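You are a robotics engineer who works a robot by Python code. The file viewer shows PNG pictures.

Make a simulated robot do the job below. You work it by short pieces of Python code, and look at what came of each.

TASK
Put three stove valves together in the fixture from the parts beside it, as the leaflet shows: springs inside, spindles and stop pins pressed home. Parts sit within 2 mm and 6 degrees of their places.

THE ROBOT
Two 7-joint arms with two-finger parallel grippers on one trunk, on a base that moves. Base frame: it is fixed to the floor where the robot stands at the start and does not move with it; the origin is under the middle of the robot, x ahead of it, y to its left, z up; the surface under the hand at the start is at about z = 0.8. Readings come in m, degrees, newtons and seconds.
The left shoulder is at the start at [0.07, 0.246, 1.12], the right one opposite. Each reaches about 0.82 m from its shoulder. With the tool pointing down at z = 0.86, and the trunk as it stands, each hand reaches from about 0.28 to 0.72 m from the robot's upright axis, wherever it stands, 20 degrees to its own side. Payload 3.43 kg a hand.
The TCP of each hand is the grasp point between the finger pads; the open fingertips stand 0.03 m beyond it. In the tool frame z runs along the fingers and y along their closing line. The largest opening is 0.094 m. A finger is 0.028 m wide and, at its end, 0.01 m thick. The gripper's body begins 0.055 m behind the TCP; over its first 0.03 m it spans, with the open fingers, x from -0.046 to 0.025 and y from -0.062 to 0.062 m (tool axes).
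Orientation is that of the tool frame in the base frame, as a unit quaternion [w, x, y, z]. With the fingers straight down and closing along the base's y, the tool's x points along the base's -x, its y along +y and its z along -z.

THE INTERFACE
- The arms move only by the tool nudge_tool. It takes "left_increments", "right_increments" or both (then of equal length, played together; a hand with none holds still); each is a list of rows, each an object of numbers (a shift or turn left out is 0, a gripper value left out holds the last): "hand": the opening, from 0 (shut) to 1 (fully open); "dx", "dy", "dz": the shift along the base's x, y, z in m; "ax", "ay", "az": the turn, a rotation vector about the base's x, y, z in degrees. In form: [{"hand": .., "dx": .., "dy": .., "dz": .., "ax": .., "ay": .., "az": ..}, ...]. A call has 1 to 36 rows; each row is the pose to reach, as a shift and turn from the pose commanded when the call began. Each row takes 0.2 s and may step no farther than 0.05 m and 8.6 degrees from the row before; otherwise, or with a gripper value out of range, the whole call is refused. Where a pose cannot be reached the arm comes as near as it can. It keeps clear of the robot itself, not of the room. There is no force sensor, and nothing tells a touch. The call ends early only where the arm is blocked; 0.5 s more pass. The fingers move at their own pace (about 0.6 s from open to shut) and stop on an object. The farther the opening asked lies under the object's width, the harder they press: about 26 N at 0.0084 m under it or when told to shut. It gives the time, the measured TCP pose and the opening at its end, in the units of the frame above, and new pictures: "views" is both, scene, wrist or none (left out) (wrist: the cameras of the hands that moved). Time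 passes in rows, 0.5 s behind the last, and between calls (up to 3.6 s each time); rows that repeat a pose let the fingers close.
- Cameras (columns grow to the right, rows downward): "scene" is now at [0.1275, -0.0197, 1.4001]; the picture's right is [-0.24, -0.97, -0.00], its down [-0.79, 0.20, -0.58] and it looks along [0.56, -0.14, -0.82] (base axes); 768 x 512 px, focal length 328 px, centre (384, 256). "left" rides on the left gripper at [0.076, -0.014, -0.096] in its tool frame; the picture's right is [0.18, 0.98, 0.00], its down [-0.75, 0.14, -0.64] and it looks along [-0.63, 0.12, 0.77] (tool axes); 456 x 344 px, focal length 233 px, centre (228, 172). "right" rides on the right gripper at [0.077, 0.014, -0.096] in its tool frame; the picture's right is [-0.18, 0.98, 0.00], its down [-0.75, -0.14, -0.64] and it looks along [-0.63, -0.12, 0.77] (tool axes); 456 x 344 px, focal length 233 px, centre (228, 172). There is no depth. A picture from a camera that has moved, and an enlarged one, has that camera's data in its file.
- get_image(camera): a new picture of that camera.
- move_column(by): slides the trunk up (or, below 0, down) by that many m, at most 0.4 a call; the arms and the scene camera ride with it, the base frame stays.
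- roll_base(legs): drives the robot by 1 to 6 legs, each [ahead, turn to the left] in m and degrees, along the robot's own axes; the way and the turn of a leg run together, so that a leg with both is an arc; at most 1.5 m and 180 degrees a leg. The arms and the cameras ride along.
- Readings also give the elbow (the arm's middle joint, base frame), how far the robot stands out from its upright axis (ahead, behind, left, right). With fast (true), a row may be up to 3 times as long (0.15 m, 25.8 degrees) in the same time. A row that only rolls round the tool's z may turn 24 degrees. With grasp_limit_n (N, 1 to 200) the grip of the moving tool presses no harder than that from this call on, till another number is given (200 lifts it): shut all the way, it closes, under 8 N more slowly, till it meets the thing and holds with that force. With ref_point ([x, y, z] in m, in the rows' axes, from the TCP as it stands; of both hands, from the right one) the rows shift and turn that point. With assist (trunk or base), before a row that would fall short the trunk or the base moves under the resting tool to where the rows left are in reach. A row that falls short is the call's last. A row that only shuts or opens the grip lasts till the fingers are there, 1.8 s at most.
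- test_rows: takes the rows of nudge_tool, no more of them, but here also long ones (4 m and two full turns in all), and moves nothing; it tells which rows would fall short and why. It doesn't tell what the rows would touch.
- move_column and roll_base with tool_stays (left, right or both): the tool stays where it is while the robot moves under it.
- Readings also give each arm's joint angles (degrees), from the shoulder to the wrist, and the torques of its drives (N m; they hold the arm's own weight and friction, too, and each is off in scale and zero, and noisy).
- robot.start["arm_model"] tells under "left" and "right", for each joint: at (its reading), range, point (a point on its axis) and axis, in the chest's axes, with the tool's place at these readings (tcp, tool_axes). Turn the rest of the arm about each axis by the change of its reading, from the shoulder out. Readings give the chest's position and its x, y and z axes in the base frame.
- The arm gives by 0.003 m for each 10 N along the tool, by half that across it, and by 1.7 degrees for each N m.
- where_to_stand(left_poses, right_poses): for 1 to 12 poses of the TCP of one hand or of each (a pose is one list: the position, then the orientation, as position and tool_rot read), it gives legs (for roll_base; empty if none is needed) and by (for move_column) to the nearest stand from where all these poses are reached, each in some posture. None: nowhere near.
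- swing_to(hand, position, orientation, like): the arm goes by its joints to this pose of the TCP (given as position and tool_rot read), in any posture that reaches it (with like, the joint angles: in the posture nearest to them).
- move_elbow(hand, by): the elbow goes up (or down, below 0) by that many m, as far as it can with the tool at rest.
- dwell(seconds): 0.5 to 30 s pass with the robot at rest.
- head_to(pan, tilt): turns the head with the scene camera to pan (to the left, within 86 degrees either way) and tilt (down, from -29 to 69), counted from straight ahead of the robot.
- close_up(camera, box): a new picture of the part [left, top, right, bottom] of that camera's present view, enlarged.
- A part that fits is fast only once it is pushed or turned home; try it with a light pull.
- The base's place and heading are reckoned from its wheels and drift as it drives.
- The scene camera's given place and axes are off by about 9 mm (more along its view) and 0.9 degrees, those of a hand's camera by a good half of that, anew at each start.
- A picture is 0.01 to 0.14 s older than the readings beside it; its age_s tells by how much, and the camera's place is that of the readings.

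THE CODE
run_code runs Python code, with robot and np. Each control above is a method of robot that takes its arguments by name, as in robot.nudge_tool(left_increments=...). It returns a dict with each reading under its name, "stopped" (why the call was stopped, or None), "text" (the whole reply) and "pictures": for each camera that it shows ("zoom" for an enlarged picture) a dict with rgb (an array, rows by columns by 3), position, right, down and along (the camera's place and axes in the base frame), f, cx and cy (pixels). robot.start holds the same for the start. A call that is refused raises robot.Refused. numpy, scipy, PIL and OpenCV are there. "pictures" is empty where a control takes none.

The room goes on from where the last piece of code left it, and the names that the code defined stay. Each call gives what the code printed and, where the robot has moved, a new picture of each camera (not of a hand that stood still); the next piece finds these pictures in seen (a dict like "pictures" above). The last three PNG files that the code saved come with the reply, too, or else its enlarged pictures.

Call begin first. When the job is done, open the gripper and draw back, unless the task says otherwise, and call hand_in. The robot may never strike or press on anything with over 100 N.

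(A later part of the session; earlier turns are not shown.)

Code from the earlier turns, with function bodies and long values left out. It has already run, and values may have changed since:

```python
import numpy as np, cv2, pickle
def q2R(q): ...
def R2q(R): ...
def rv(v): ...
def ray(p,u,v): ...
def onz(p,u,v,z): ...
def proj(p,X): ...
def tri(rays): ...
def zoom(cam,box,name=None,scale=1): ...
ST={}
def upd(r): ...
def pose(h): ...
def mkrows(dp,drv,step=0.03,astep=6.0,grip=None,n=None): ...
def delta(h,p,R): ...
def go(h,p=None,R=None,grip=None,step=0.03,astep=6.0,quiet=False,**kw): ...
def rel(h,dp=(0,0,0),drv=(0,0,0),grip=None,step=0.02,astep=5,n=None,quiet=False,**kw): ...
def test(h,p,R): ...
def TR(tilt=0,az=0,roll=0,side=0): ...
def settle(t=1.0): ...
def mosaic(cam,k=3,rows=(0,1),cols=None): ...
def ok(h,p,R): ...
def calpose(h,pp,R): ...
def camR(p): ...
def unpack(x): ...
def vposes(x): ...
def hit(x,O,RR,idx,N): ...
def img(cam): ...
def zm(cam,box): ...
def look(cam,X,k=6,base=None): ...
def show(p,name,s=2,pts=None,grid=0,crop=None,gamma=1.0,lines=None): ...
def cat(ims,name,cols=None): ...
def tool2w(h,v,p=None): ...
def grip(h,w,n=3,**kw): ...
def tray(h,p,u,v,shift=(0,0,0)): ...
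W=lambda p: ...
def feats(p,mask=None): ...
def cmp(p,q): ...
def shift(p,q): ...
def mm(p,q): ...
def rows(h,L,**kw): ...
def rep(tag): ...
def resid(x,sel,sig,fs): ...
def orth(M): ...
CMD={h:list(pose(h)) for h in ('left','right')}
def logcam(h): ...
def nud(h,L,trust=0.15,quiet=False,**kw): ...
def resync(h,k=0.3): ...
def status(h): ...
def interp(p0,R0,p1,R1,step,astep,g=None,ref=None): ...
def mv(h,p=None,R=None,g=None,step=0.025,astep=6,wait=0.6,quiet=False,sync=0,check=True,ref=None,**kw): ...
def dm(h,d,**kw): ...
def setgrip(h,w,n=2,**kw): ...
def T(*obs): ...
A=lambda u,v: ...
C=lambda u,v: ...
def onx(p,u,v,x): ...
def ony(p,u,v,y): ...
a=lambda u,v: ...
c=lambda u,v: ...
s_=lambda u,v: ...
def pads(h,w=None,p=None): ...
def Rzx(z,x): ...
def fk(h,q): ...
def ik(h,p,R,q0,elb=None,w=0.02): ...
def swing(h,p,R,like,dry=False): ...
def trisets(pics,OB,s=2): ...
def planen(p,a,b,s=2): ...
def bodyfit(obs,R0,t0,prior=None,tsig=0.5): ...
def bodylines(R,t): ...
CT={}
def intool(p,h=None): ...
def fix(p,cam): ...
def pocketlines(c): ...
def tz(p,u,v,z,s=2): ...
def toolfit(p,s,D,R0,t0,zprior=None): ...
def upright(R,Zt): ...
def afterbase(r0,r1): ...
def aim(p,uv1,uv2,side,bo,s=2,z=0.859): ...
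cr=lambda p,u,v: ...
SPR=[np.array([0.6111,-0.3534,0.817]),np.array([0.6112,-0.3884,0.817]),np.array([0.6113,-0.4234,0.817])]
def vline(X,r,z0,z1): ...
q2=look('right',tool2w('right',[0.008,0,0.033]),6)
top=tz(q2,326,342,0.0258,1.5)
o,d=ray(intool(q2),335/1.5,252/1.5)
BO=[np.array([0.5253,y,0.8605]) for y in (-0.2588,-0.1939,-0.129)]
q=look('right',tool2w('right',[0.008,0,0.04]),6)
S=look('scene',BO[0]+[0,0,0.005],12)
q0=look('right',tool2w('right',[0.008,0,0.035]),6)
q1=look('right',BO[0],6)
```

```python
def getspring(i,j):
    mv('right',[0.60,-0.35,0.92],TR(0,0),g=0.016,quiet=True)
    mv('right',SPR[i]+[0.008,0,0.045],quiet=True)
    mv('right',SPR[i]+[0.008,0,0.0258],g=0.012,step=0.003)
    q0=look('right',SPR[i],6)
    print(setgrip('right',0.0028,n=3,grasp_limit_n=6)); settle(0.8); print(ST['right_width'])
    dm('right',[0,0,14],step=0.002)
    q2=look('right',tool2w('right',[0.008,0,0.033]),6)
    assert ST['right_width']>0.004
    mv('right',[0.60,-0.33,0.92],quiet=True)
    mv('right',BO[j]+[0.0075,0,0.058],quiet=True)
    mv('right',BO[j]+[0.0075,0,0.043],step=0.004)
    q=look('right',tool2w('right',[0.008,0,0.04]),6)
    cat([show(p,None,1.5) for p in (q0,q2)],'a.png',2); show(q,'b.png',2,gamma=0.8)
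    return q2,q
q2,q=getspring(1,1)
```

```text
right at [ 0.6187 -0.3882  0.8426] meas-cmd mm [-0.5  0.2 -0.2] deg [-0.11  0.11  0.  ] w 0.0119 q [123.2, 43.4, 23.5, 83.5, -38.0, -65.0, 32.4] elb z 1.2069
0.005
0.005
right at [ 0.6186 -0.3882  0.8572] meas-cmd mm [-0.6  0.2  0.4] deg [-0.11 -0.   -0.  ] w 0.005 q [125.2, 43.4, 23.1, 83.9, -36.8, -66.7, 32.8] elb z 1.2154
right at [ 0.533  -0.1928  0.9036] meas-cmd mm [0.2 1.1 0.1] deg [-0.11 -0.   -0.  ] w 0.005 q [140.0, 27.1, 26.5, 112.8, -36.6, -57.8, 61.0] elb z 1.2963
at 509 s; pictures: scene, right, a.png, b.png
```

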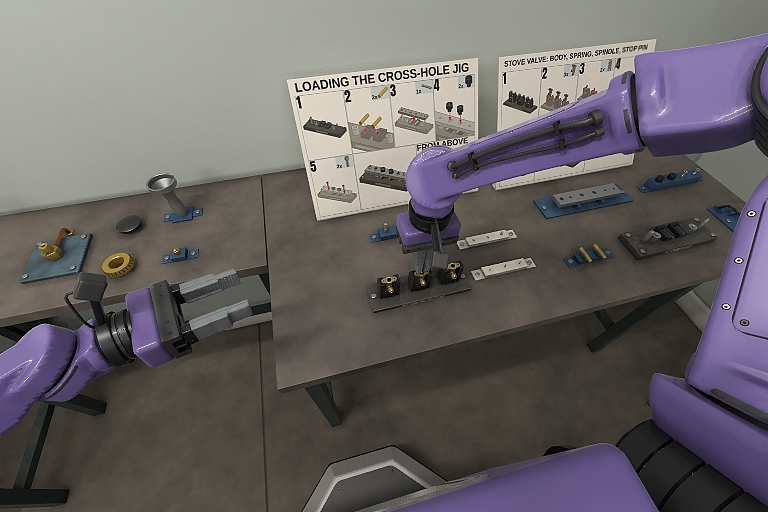

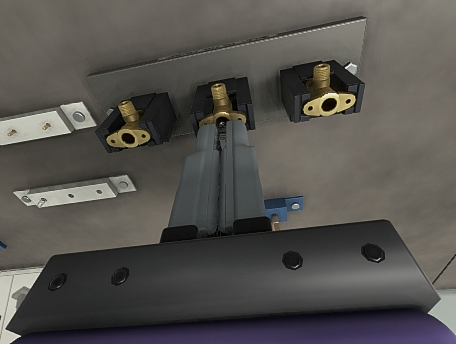

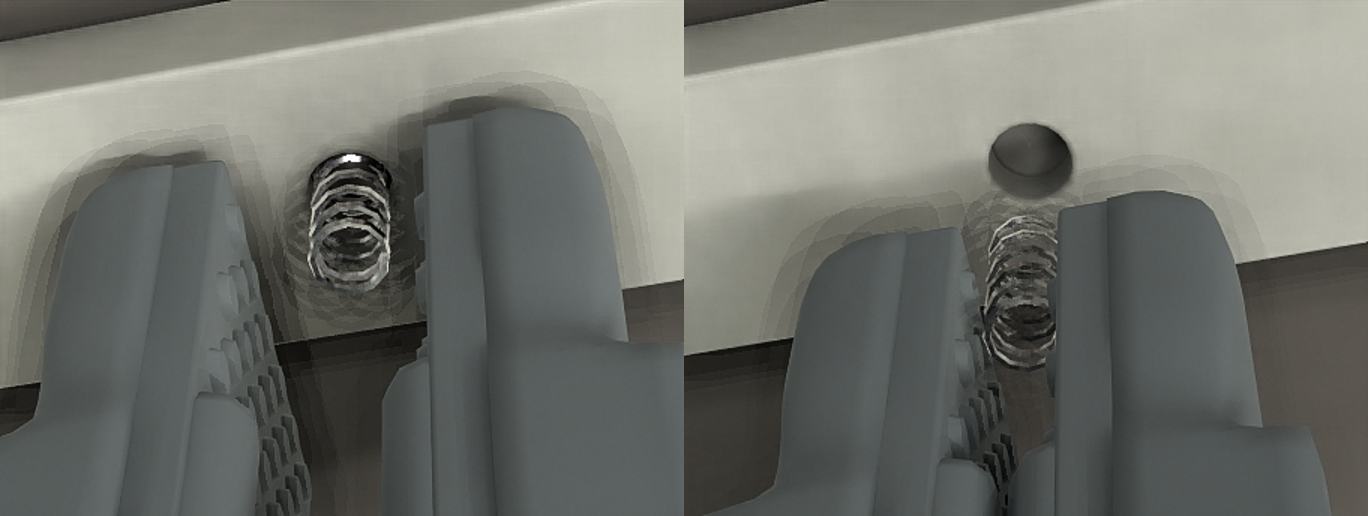

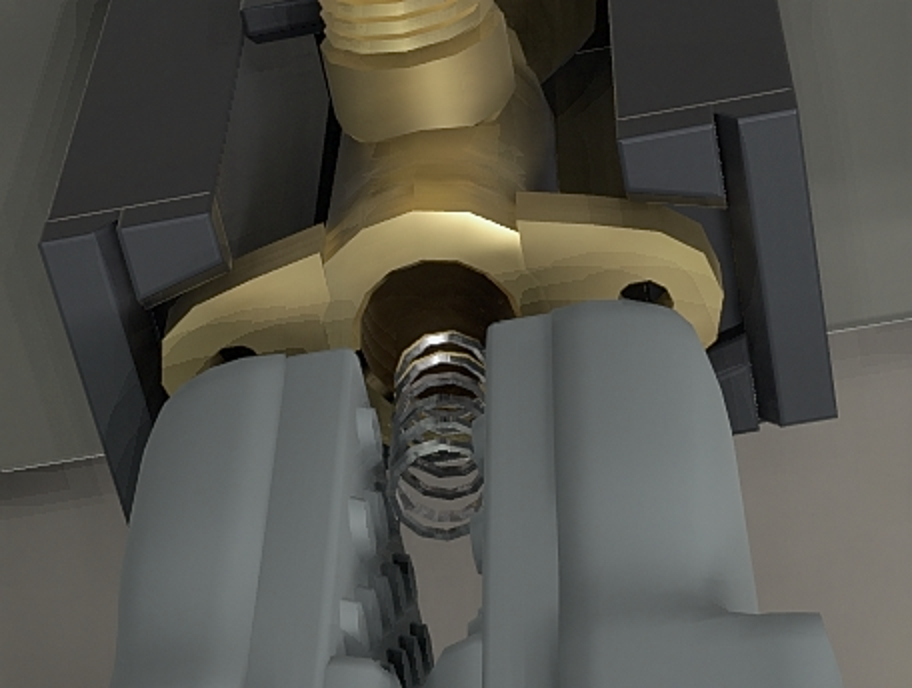

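```python
def aimbore(q,uv,tp,s=2):
    c=onz(q,uv[0]/s,uv[1]/s,0.8605); P,R=q['poses']['right']; err=c-(P+R@np.array(tp)/1000); print('bore',c,'err',err*1000); return CMD['right'][0]+err*[1,1,0]
top=tz(q,441,495,0.0258); print(top)
tg=aimbore(q,(442,335),[top[0],0,38])
mv('right',[tg[0],tg[1],0.8935],step=0.002)
q1=look('right',tool2w('right',[0.008,0,0.035]),6); show(q1,'a.png',2,gamma=0.8)
```

```text
[ 7.1326 -0.0577 25.8   ]
bore [ 0.526  -0.1939  0.8605] err [ 0.3829 -0.4203 -4.8263]
right at [ 0.5326 -0.1927  0.8946] meas-cmd mm [-0.6  1.6  1.1] deg [-0.11 -0.   -0.  ] w 0.005 q [138.6, 27.4, 26.7, 112.7, -38.3, -57.2, 61.6] elb z 1.2887
at 511 s; pictures: scene, right, a.png
```

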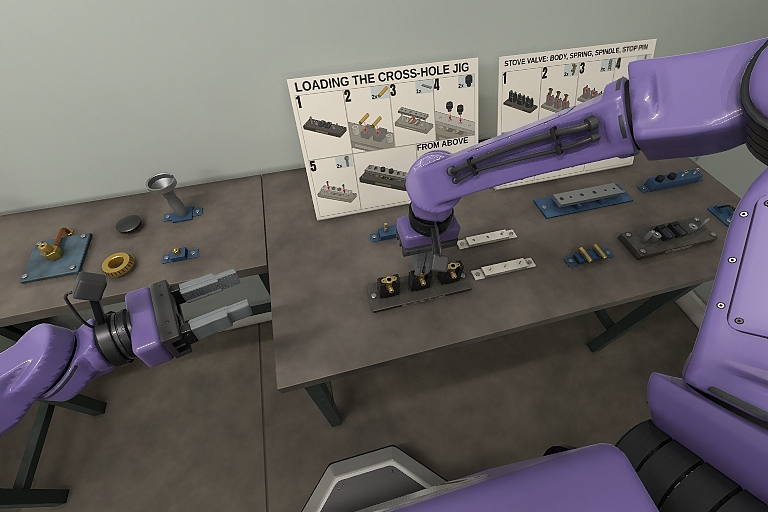

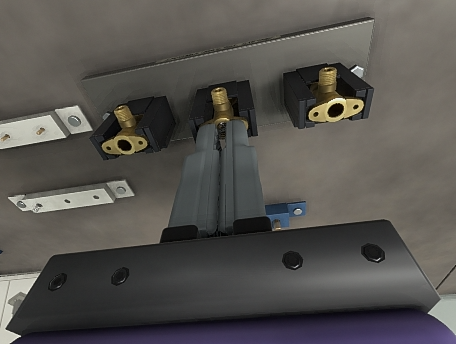

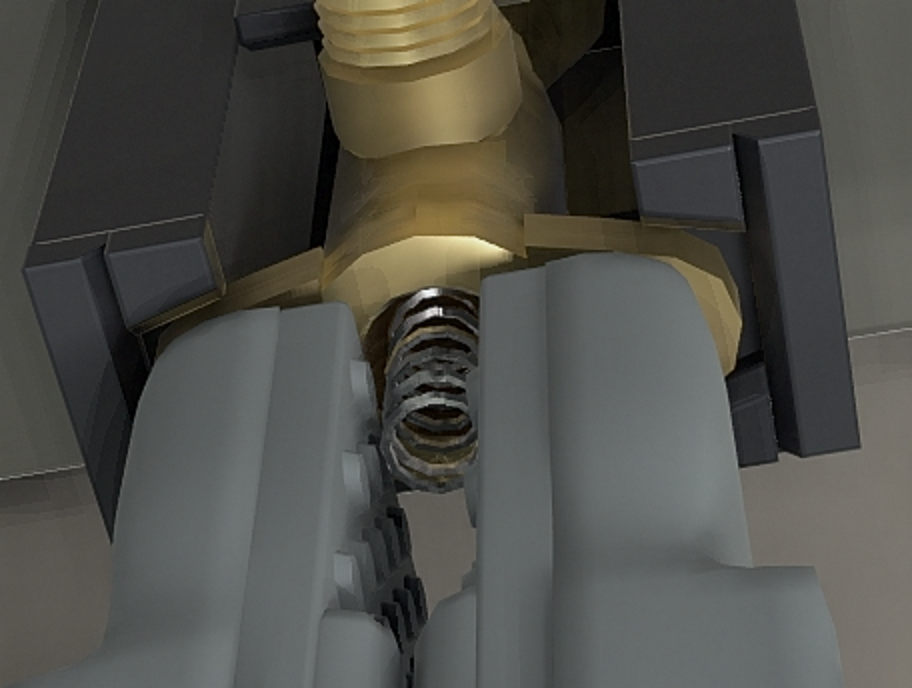

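```python
def dropcheck(j):
    setgrip('right',0.0085,n=2); settle(0.6); q0=look('right',tool2w('right',[0.008,0,0.035]),6)
    setgrip('right',0.02,n=2)
    dm('right',[0,0,25],step=0.008,quiet=True)
    mv('right',BO[j]+[0.040,-0.015,0.055],TR(-20,0),quiet=True)
    q1=look('right',BO[j],6)
    cat([show(q0,None,1.5,gamma=0.7),show(q1,None,3,gamma=0.5,crop=(114,86,342,258))],'c.png',2)
dropcheck(1)
q2,q=getspring(2,2)
```

```text
right at [ 0.6196 -0.4255  0.8428] meas-cmd mm [ 0.3 -2.1  0. ] deg [ 0.23  0.23 -0.  ] w 0.012 q [122.7, 46.4, 23.2, 79.9, -36.9, -67.0, 27.7] elb z 1.2018
0.0047
0.0047
right at [ 0.6196 -0.4239  0.8557] meas-cmd mm [ 0.3 -0.5 -1.1] deg [ 0.23  0.23 -0.  ] w 0.0047 q [124.7, 47.2, 23.5, 80.8, -36.9, -69.2, 29.0] elb z 1.2056
right at [ 0.5338 -0.1271  0.9029] meas-cmd mm [ 1.   1.9 -0.6] deg [-0.    0.11  0.11] w 0.0047 q [136.3, 18.6, 33.2, 109.5, -33.7, -57.4, 67.2] elb z 1.2978
at 536 s; pictures: scene, right, c.png, a.png, b.png
```

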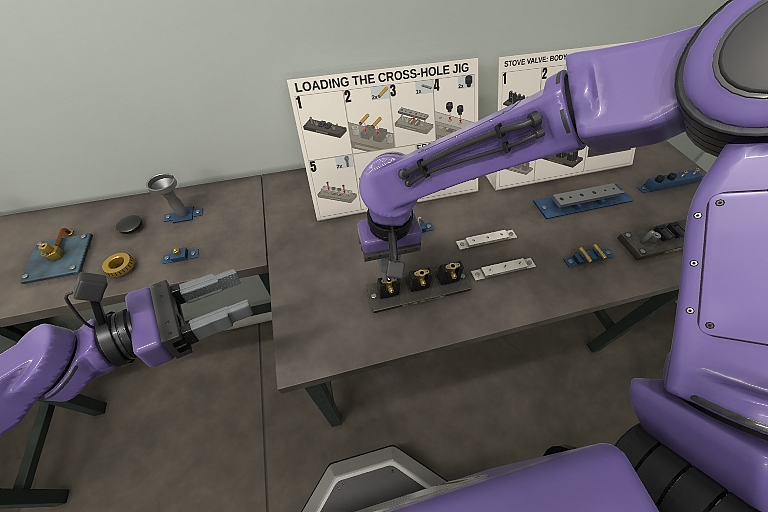

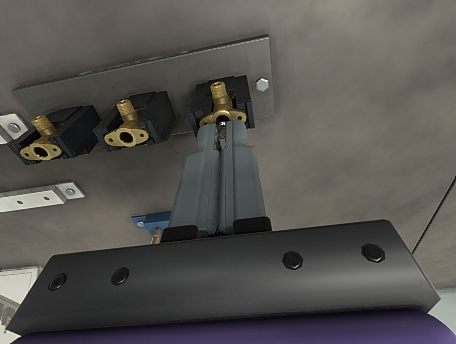

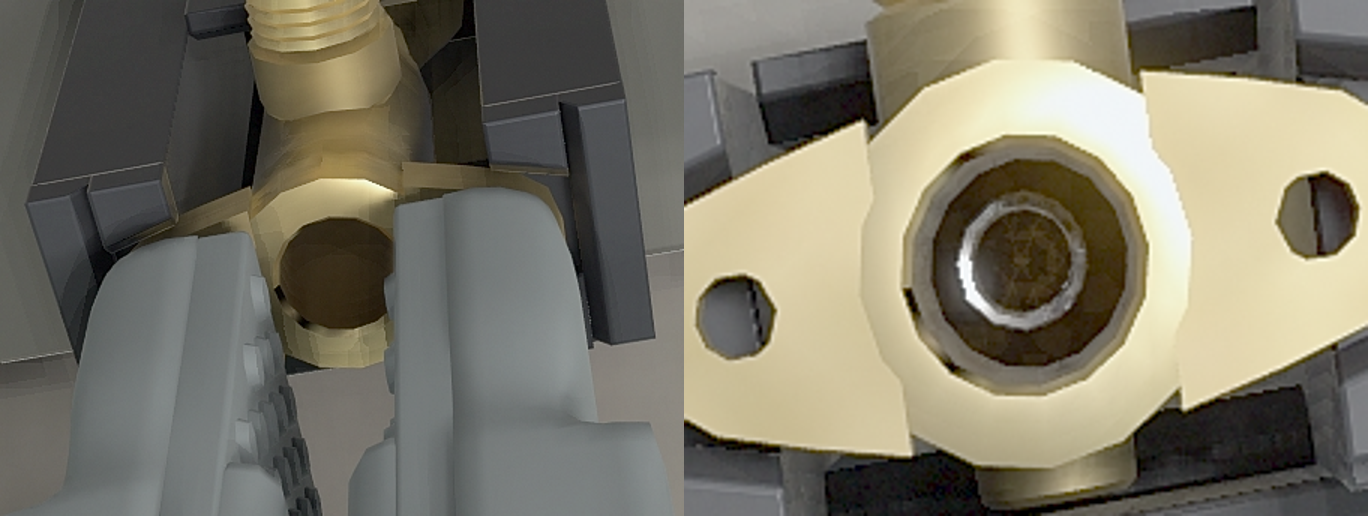

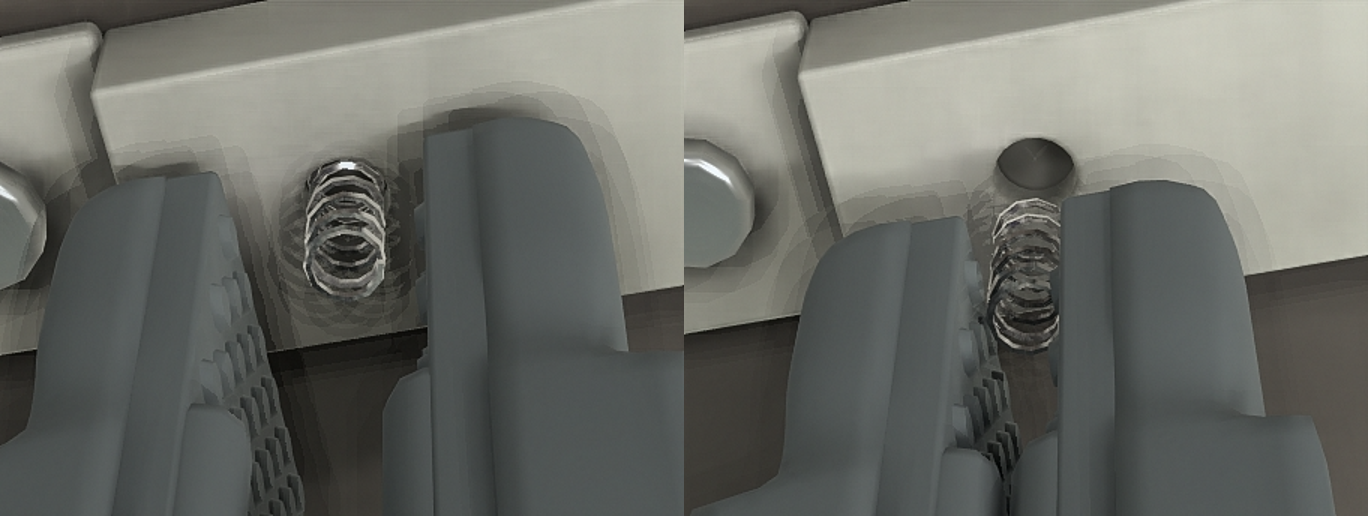

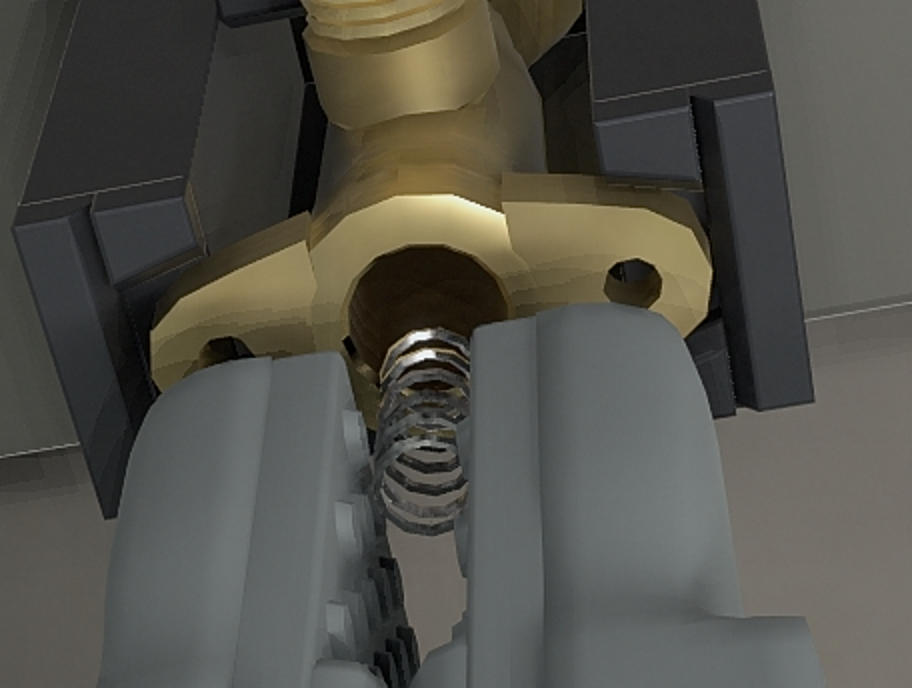

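```python
top=tz(q,427,490,0.0258); print(top)
tg=aimbore(q,(428,318),[top[0],0,38])
mv('right',[tg[0],tg[1],0.8935],step=0.002)
q1=look('right',tool2w('right',[0.008,0,0.035]),6); show(q1,'a.png',2,gamma=0.8)
```

```text
[ 7.5686  0.053  25.8   ]
bore [ 0.5252 -0.1285  0.8605] err [-0.4344 -0.1265 -4.5661]
right at [ 0.5326 -0.1286  0.8932] meas-cmd mm [ 0.2  0.5 -0.3] deg [-0.    0.11  0.11] w 0.0047 q [135.0, 18.7, 33.2, 109.5, -35.5, -56.4, 67.8] elb z 1.2918
at 538 s; pictures: scene, right, a.png
```

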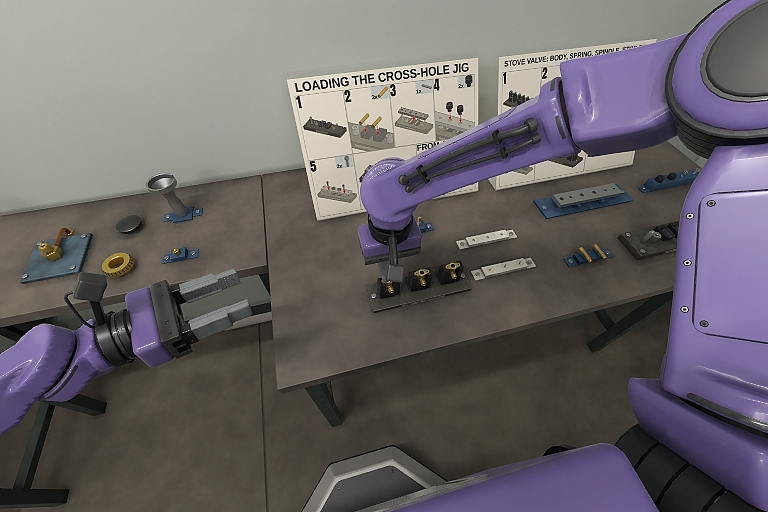

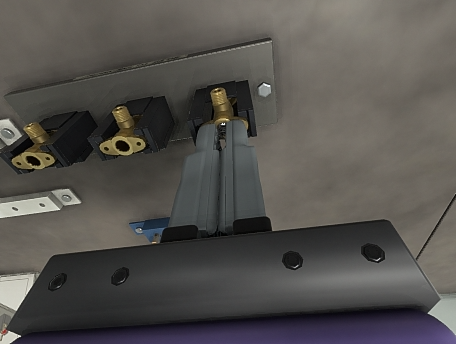

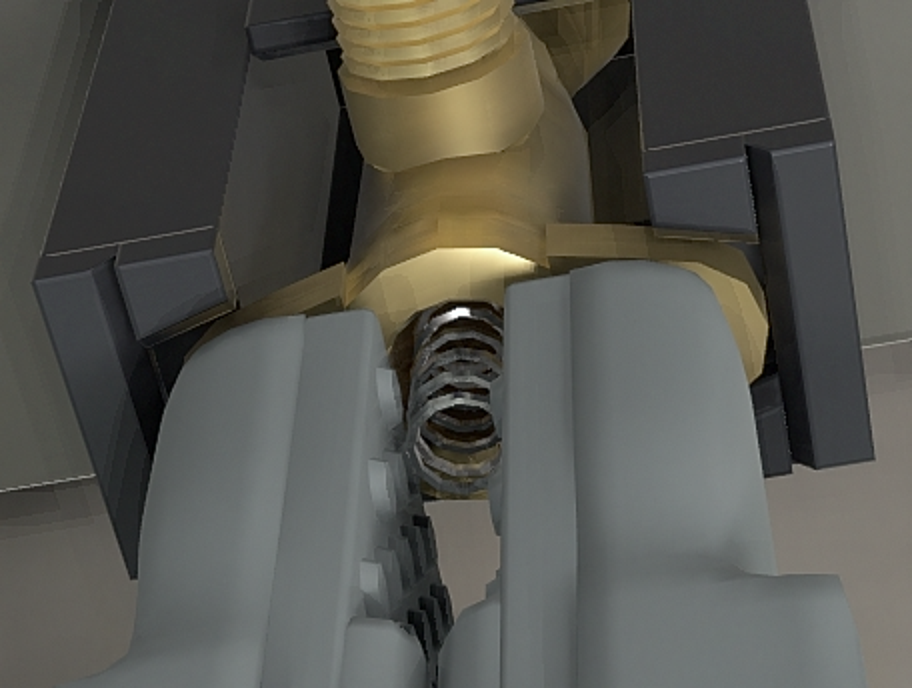

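```python
dropcheck(2)
SDc=np.array([0.679,-0.205,0.83])
mv('right',[0.63,-0.21,0.94],TR(20,0),g=0.0942)
mv('right',[0.645,-0.212,0.882],TR(20,0))
b=img('right'); SD1=[look('right',SDc+[0,dy,0],6,b) for dy in (-0.035,0,0.035)]
mv('right',[0.71,-0.215,0.90],TR(-15,0))
b=img('right'); SD2=[look('right',SDc+[0,dy,0],6,b) for dy in (-0.035,0,0.035)]
cat([show(p,None,1.5,crop=(78,0,378,344)) for p in SD1+SD2],'a.png',3)
```

```text
right at [ 0.6306 -0.2088  0.9399] meas-cmd mm [ 0.6  1.2 -0.1] deg [ 0.11 -0.15  0.02] w 0.094 q [140.9, 26.2, 25.5, 105.5, -53.7, -45.4, 62.8] elb z 1.2989
right at [ 0.6457 -0.2107  0.8814] meas-cmd mm [ 0.7  1.3 -0.6] deg [ 0.   -0.15  0.  ] w 0.094 q [131.9, 23.0, 23.9, 101.1, -60.3, -38.0, 64.2] elb z 1.2731
right at [ 0.7093 -0.2142  0.9006] meas-cmd mm [-0.7  0.8  0.6] deg [-0.2  -0.18  0.26] w 0.094 q [99.0, 7.0, 40.3, 28.9, -2.5, -112.1, 48.0] elb z 1.1375
at 551 s; pictures: scene, right, c.png, a.png
```

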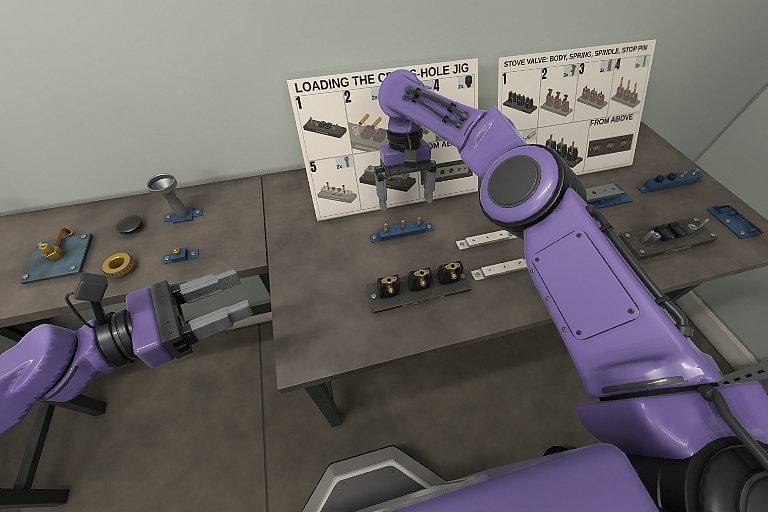

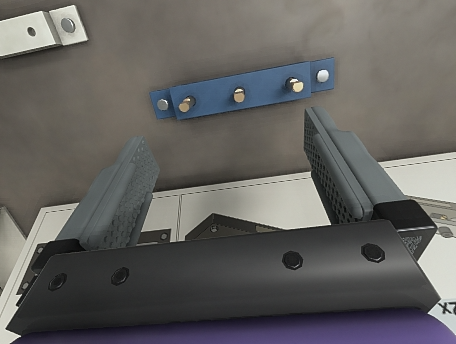

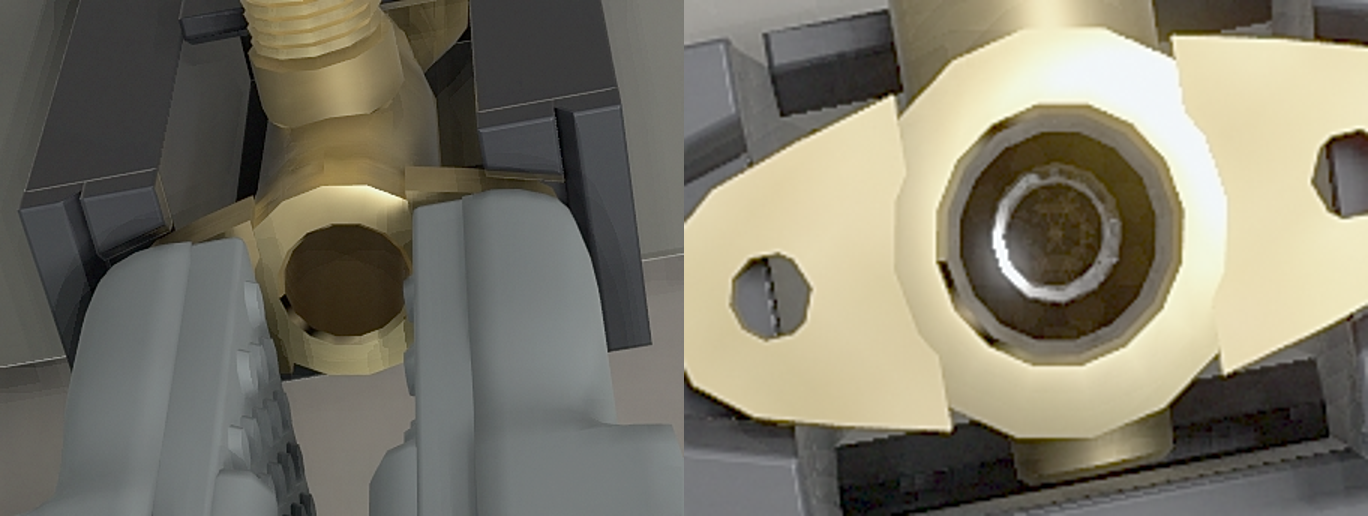

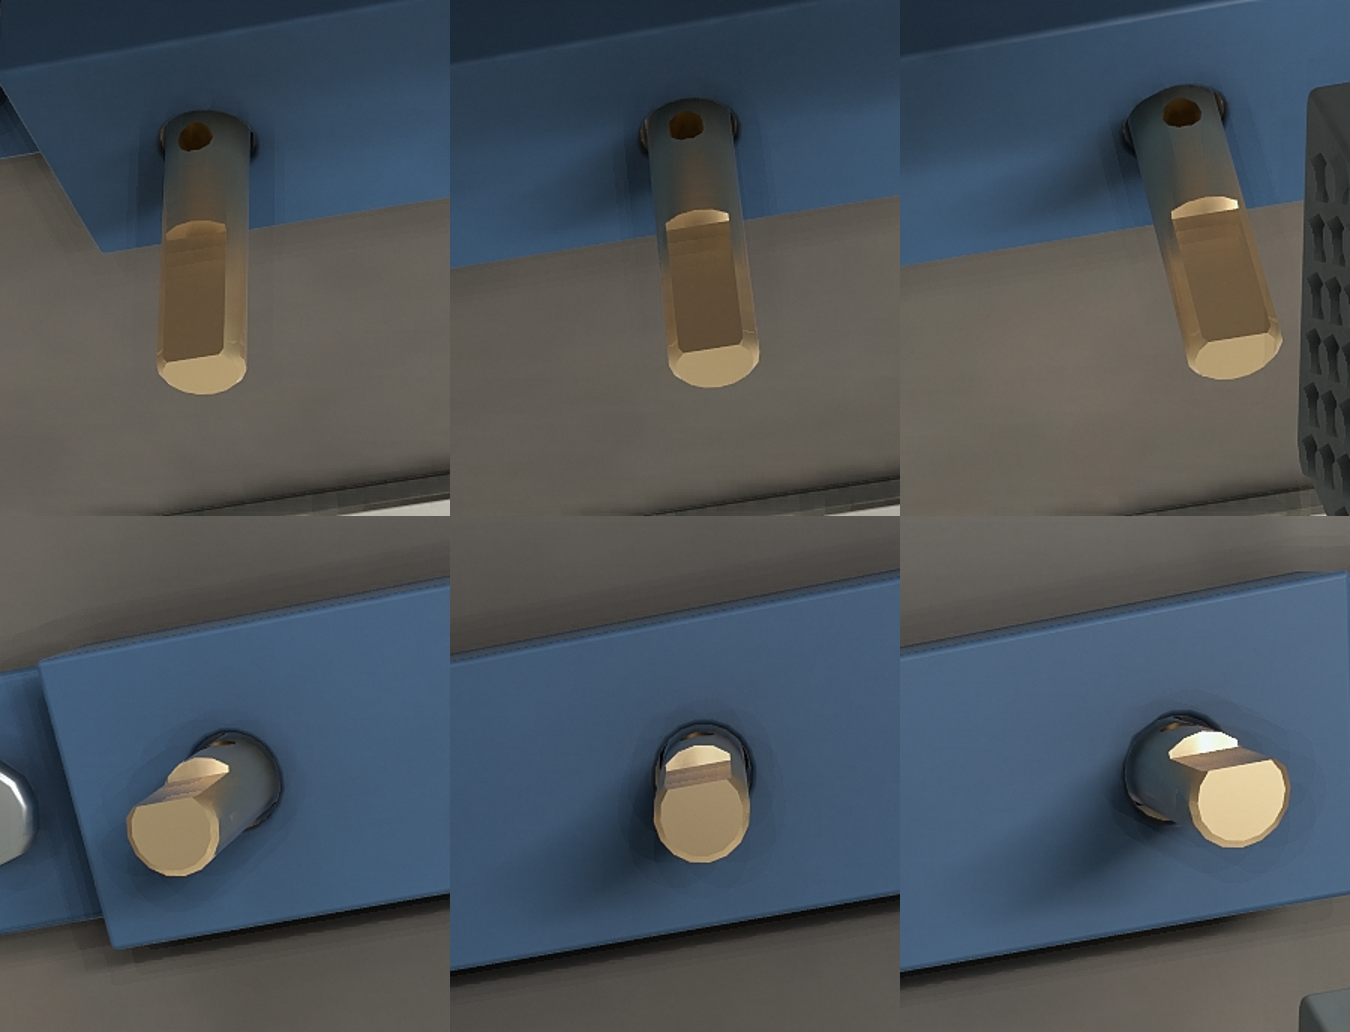

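```python
mv('right',[0.67,-0.215,0.92],TR(0,0),g=0.02)
c1=lambda i,u,v:(SD1[i],1,78+(u-450*i)/1.5,v/1.5); c2=lambda i,u,v:(SD2[i],1,78+(u-450*i)/1.5,(v-516)/1.5)
D_=[((165,361),(222,354),(142,806),(195,796),(173,829),(195,136),(32,30),90),((680,353),(740,344),(670,783),(729,772),(702,812),(686,125),(35,30),95),((1203,344),(1266,333),(1205,770),(1270,758),(1240,797),(1182,113),(39,30),101)]
SPD=[]
for i,(a1,a2,b1,b2,c,hh,hs,wd) in enumerate(D_):
    A1,r1=T(c1(i,*a1),c2(i,*b1)); A2,r2=T(c1(i,*a2),c2(i,*b2)); z=(A1[2]+A2[2])/2
    C=onz(SD2[i],*c2(i,*c)[2:],z); dep=(C-SD2[i]['position'])@SD2[i]['along']
    B1=onz(SD2[i],*c2(i,*b1)[2:],z); B2=onz(SD2[i],*c2(i,*b2)[2:],z)
    C=C+((A1+A2)-(B1+B2))/2
    Hh=onx(SD1[i],*c1(i,*hh)[2:],C[0]-0.0033)
    print(i,'top',C,'flat x off',((A1+A2)/2-C)*1000,'yaw',np.degrees(np.arctan2(-(B2-B1)[0],(B2-B1)[1])),r1,'dia',wd/1.5/SD2[i]['f']*dep*1000,'hole',(Hh-C)*1000,'hole dia',hs[0]/1.5/SD1[i]['f']*((Hh-SD1[i]['position'])@SD1[i]['along'])*1000)
    SPD.append(C)
print(T(c1(0,102,252),c2(0,112,948)))
```

```text
right at [ 0.6713 -0.2149  0.9191] meas-cmd mm [ 1.3  0.1 -0.9] deg [-0.11 -0.11  0.  ] w 0.0608 q [121.4, 22.5, 35.8, 75.4, -26.3, -75.5, 49.5] elb z 1.2376
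0 top [ 0.6814 -0.2428  0.8397] flat x off [-2.1479  0.1797  0.    ] yaw 0.8231588964962394 [0.1 0.1] dia 7.114950772415494 hole [ -3.3      0.1202 -22.9492] hole dia 2.81111551051601
1 top [ 0.681  -0.2031  0.8401] flat x off [-2.5201  0.1834  0.    ] yaw 0.6978495908581879 [0.13 0.13] dia 7.27301465750143 hole [ -3.3      0.2375 -23.1916] hole dia 2.9898062260899954
2 top [ 0.6809 -0.1633  0.84  ] flat x off [-2.3446 -0.0813  0.    ] yaw 0.6238665970657584 [0. 0.] dia 7.514399425045406 hole [ -3.3      0.3272 -23.0929] hole dia 3.244987507710755
(array([ 0.6942, -0.2575,  0.8146]), array([0.26, 0.26]))
at 554 s; pictures: scene, right
```

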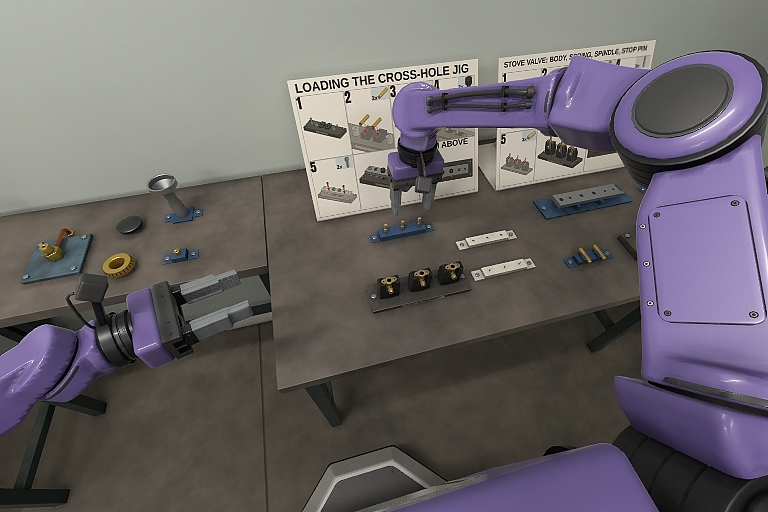

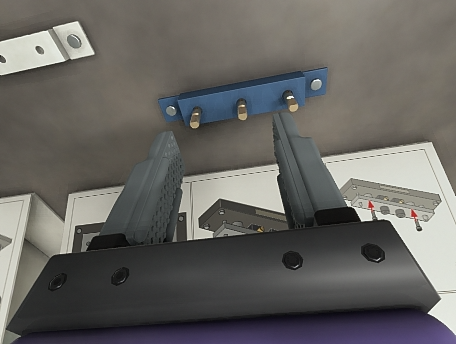

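```python
SPD=[np.array([0.6811,y,0.840]) for y in (-0.2429,-0.2031,-0.1633)]
setgrip('right',0.018,n=3,grasp_limit_n=40); settle(0.5)
mv('right',SPD[0]+[0.006,0,0.06]); mv('right',SPD[0]+[0.006,0,0.034],step=0.008)
q=look('right',SPD[0]+[0,0,-0.008],5); show(q,'a.png',2,lines=vline(SPD[0],0.0035,0.8145,0.84)+pads('right',p=q))
```

```text
right at [ 0.6876 -0.2413  0.8984] meas-cmd mm [ 0.5  1.6 -1.6] deg [-0.11 -0.    0.  ] w 0.0178 q [117.2, 23.1, 35.1, 69.5, -26.1, -75.5, 44.6] elb z 1.2157
right at [ 0.6866 -0.243   0.8745] meas-cmd mm [-0.5 -0.1  0.5] deg [-0.11 -0.    0.  ] w 0.0178 q [114.4, 23.2, 35.6, 69.0, -28.3, -73.2, 44.3] elb z 1.2019
at 561 s; pictures: scene, right, a.png
```

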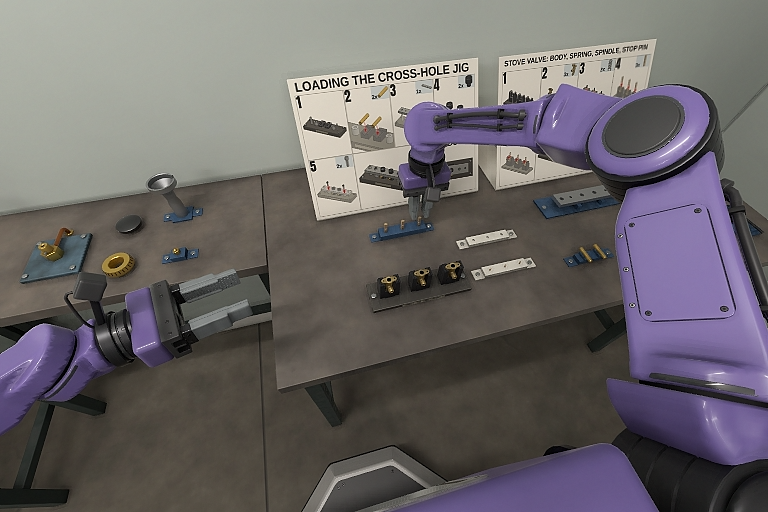

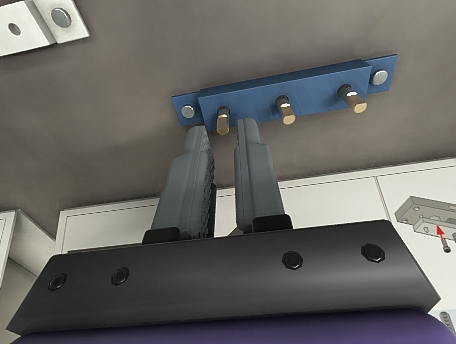

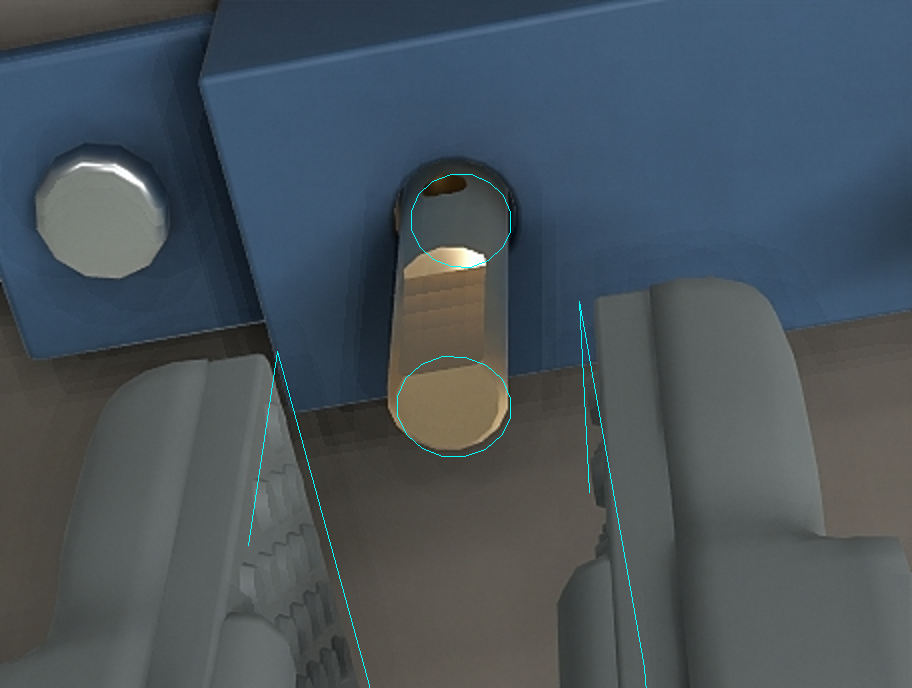

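```python
mv('right',SPD[0]+[0.0056,-0.0003,0.0195],g=0.012,step=0.004)
q0=look('right',tool2w('right',[0.006,0,0.032]),5)
print(setgrip('right',0.0,n=3,grasp_limit_n=40)); settle(0.8); print(ST['right_width'])
q1=look('right',tool2w('right',[0.006,0,0.032]),5)
dm('right',[0,0,22],step=0.003)
q2=look('right',tool2w('right',[0.006,0,0.036]),5)
cat([show(p,None,1.5) for p in (q0,q1)],'a.png',2); show(q2,'b.png',2)
```

```text
right at [ 0.6857 -0.2421  0.859 ] meas-cmd mm [-1.   1.1 -0.5] deg [-0.11 -0.    0.  ] w 0.0121 q [113.0, 22.9, 35.1, 68.7, -29.1, -71.3, 43.6] elb z 1.1973
0.006
0.006
right at [ 0.6872 -0.2429  0.8817] meas-cmd mm [0.5 0.3 0.2] deg [-0.11 -0.    0.  ] w 0.0059 q [115.6, 23.1, 35.1, 69.3, -27.2, -73.8, 44.2] elb z 1.2056
at 567 s; pictures: scene, right, a.png, b.png
```

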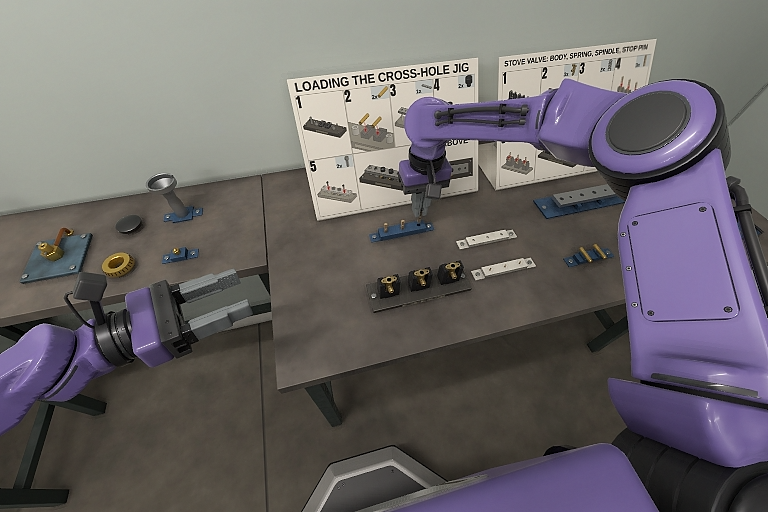

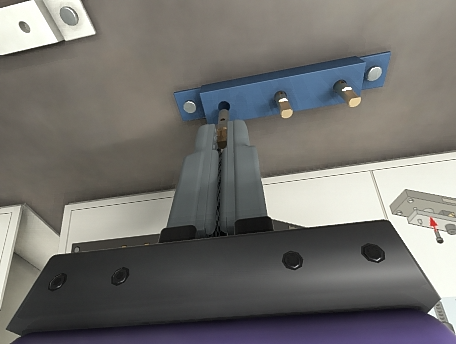

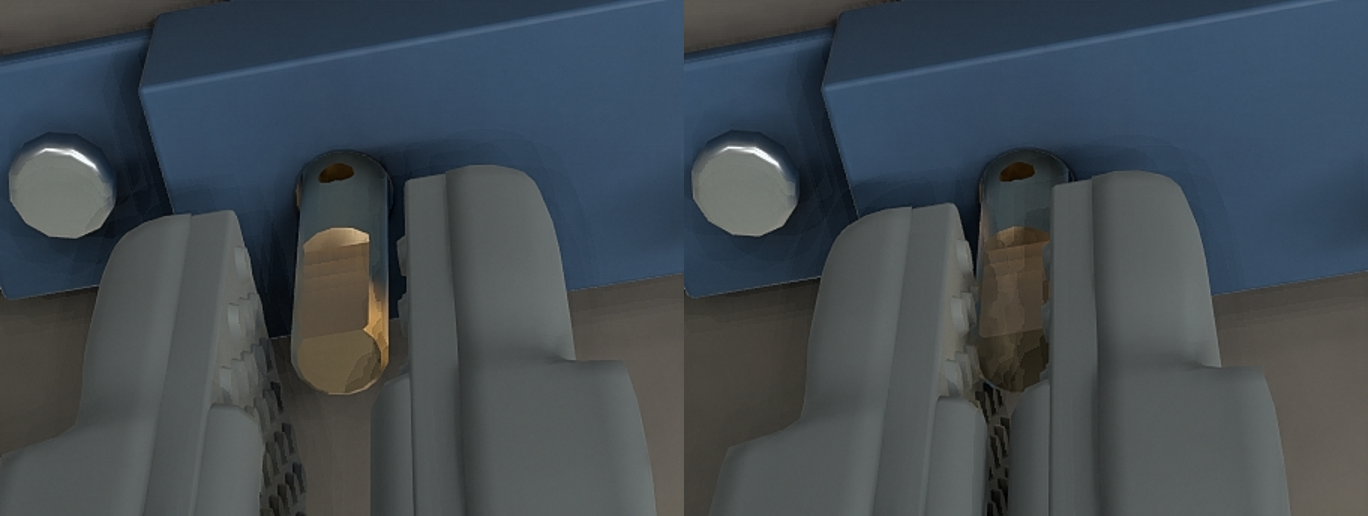

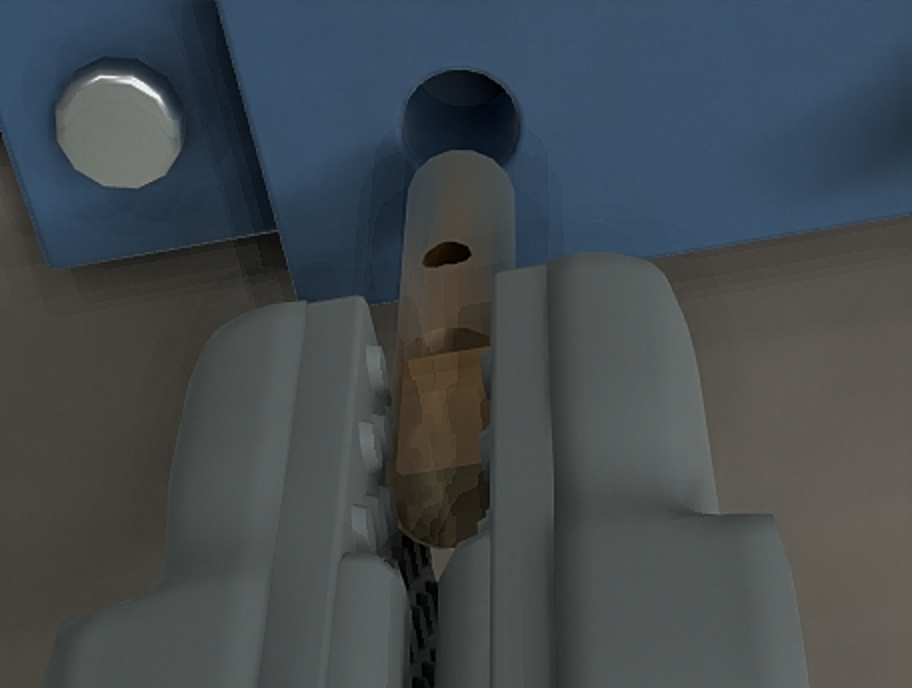

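```python
mv('right',[0.66,-0.25,0.94],quiet=True)
mv('right',BO[0]+[0.006,0,0.075])
def obspose(X,dist=0.25,az=78,el=14,off=10):
    a,e=np.radians([az,el]); u=np.array([-np.cos(a)*np.cos(e),np.sin(a)*np.cos(e),np.sin(e)])
    e2=np.radians(el+off); z=-np.array([-np.cos(a)*np.cos(e2),np.sin(a)*np.cos(e2),np.sin(e2)])
    R=Rzx(z,[0,0,-1]); return X+u*dist-R@CT['left'][0],R
pp,R=obspose(BO[0]+[0,0,0.005]); print(pp)
R0=CMD['left'][1]
qq=np.array(ST['left_joint angles'])
for L in [(np.array([0.48,0.08,1.0]),R0@rv([0,0,-90])),(np.array([0.48,0.05,1.0]),R),(pp,R)]:
    qq,e,el=ik('left',L[0],L[1],qq); print(qq,e,el)
mv('left',[0.48,0.08,1.0],R0@rv([0,0,-90]),g=0.02,astep=7); mv('left',[0.48,0.05,1.0],R,astep=7)
```

```text
right at [ 0.5333 -0.2572  0.9354] meas-cmd mm [ 2.   1.6 -0.1] deg [-0.23 -0.    0.  ] w 0.0059 q [146.3, 40.2, 23.7, 113.9, -38.4, -68.7, 58.4] elb z 1.2861
[ 0.5141 -0.1382  0.9559]
[ 81.3  77.8  81.1 134.7   4.9 -17.8 169.1] 0.04 [0.2295 0.5238 1.0933]
[ 71.   68.7 103.1 133.1 101.4  33.4 140.4] 0.04 [0.2687 0.5062 1.0745]
[ 63.3  27.  103.3 110.3  56.7  37.5 172. ] 0.02 [0.3869 0.3526 0.9957]
left at [0.4811 0.0793 0.9992] meas-cmd mm [ 1.1 -0.7 -0.8] deg [ 0.17 -0.02  0.16] w 0.0199 q [78.7, 78.1, 84.6, 134.6, 0.7, -17.8, 173.6] elb z 1.0894
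Traceback (most recent call last):
  File "code95", line 13, in <module>
    mv('left',[0.48,0.08,1.0],R0@rv([0,0,-90]),g=0.02,astep=7); mv('left',[0.48,0.05,1.0],R,astep=7)
                                                                ~~^^^^^^^^^^^^^^^^^^^^^^^^^^^^^^^^^^
  File "code27", line 47, in mv
    if 'every row' not in t: raise RuntimeError(t)
                             ^^^^^^^^^^^^^^^^^^^^^
RuntimeError: left hand would fall short: row 1 (row 1: joint 7 at its end (1 is at the shoulder); short by 0.011 m and 33.0 degrees; another posture of the arm reaches the last pose; with assist the robot looks for a place from which the rows are in reach)
at 575 s; pictures: scene, right, left
```

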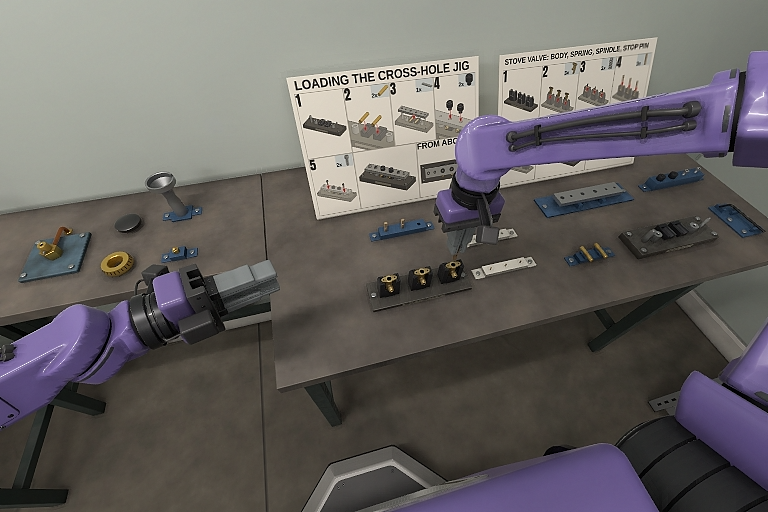

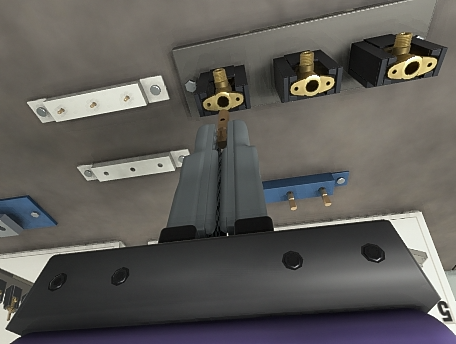

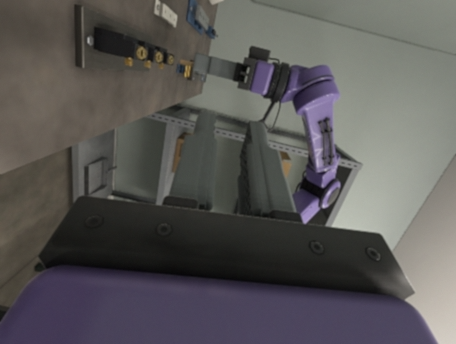

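```python
mv('left',[0.48,0.08,1.0],R0,astep=8,quiet=True); mv('left',[0.48,0.08,1.0],R0@rv([0,0,90]),astep=8); mv('left',[0.48,0.05,1.0],R,astep=7)
pp,R=obspose(BO[0]+[0,0,0.005],dist=0.27)
mv('left',pp,R)
def rot180(im): return im.rotate(180)
G=look('left',BO[0]+[0,0,0.012],5); show(G,'a.png',2,lines=vline(BO[0],0.007,0.8605,0.8605)+pads('right'))
```

```text
left at [0.4813 0.0803 0.9999] meas-cmd mm [ 1.3  0.3 -0.1] deg [ 0.04  0.24 -0.39] w 0.0199 q [45.3, 76.4, 118.6, 134.1, -22.2, -20.8, 14.7] elb z 1.0578
left at [0.4805 0.0493 1.0007] meas-cmd mm [ 0.5 -0.7  0.7] deg [ 0.3   0.18 -0.29] w 0.0199 q [54.3, 66.3, 120.3, 132.9, -65.6, -40.5, -18.0] elb z 1.0447
left at [ 0.5103 -0.1182  0.9622] meas-cmd mm [0.3 1.  1.4] deg [ 0.3   0.18 -0.29] w 0.0199 q [60.2, 30.5, 107.1, 113.6, -101.0, -40.6, 8.7] elb z 0.9887
at 588 s; pictures: scene, left, a.png
```

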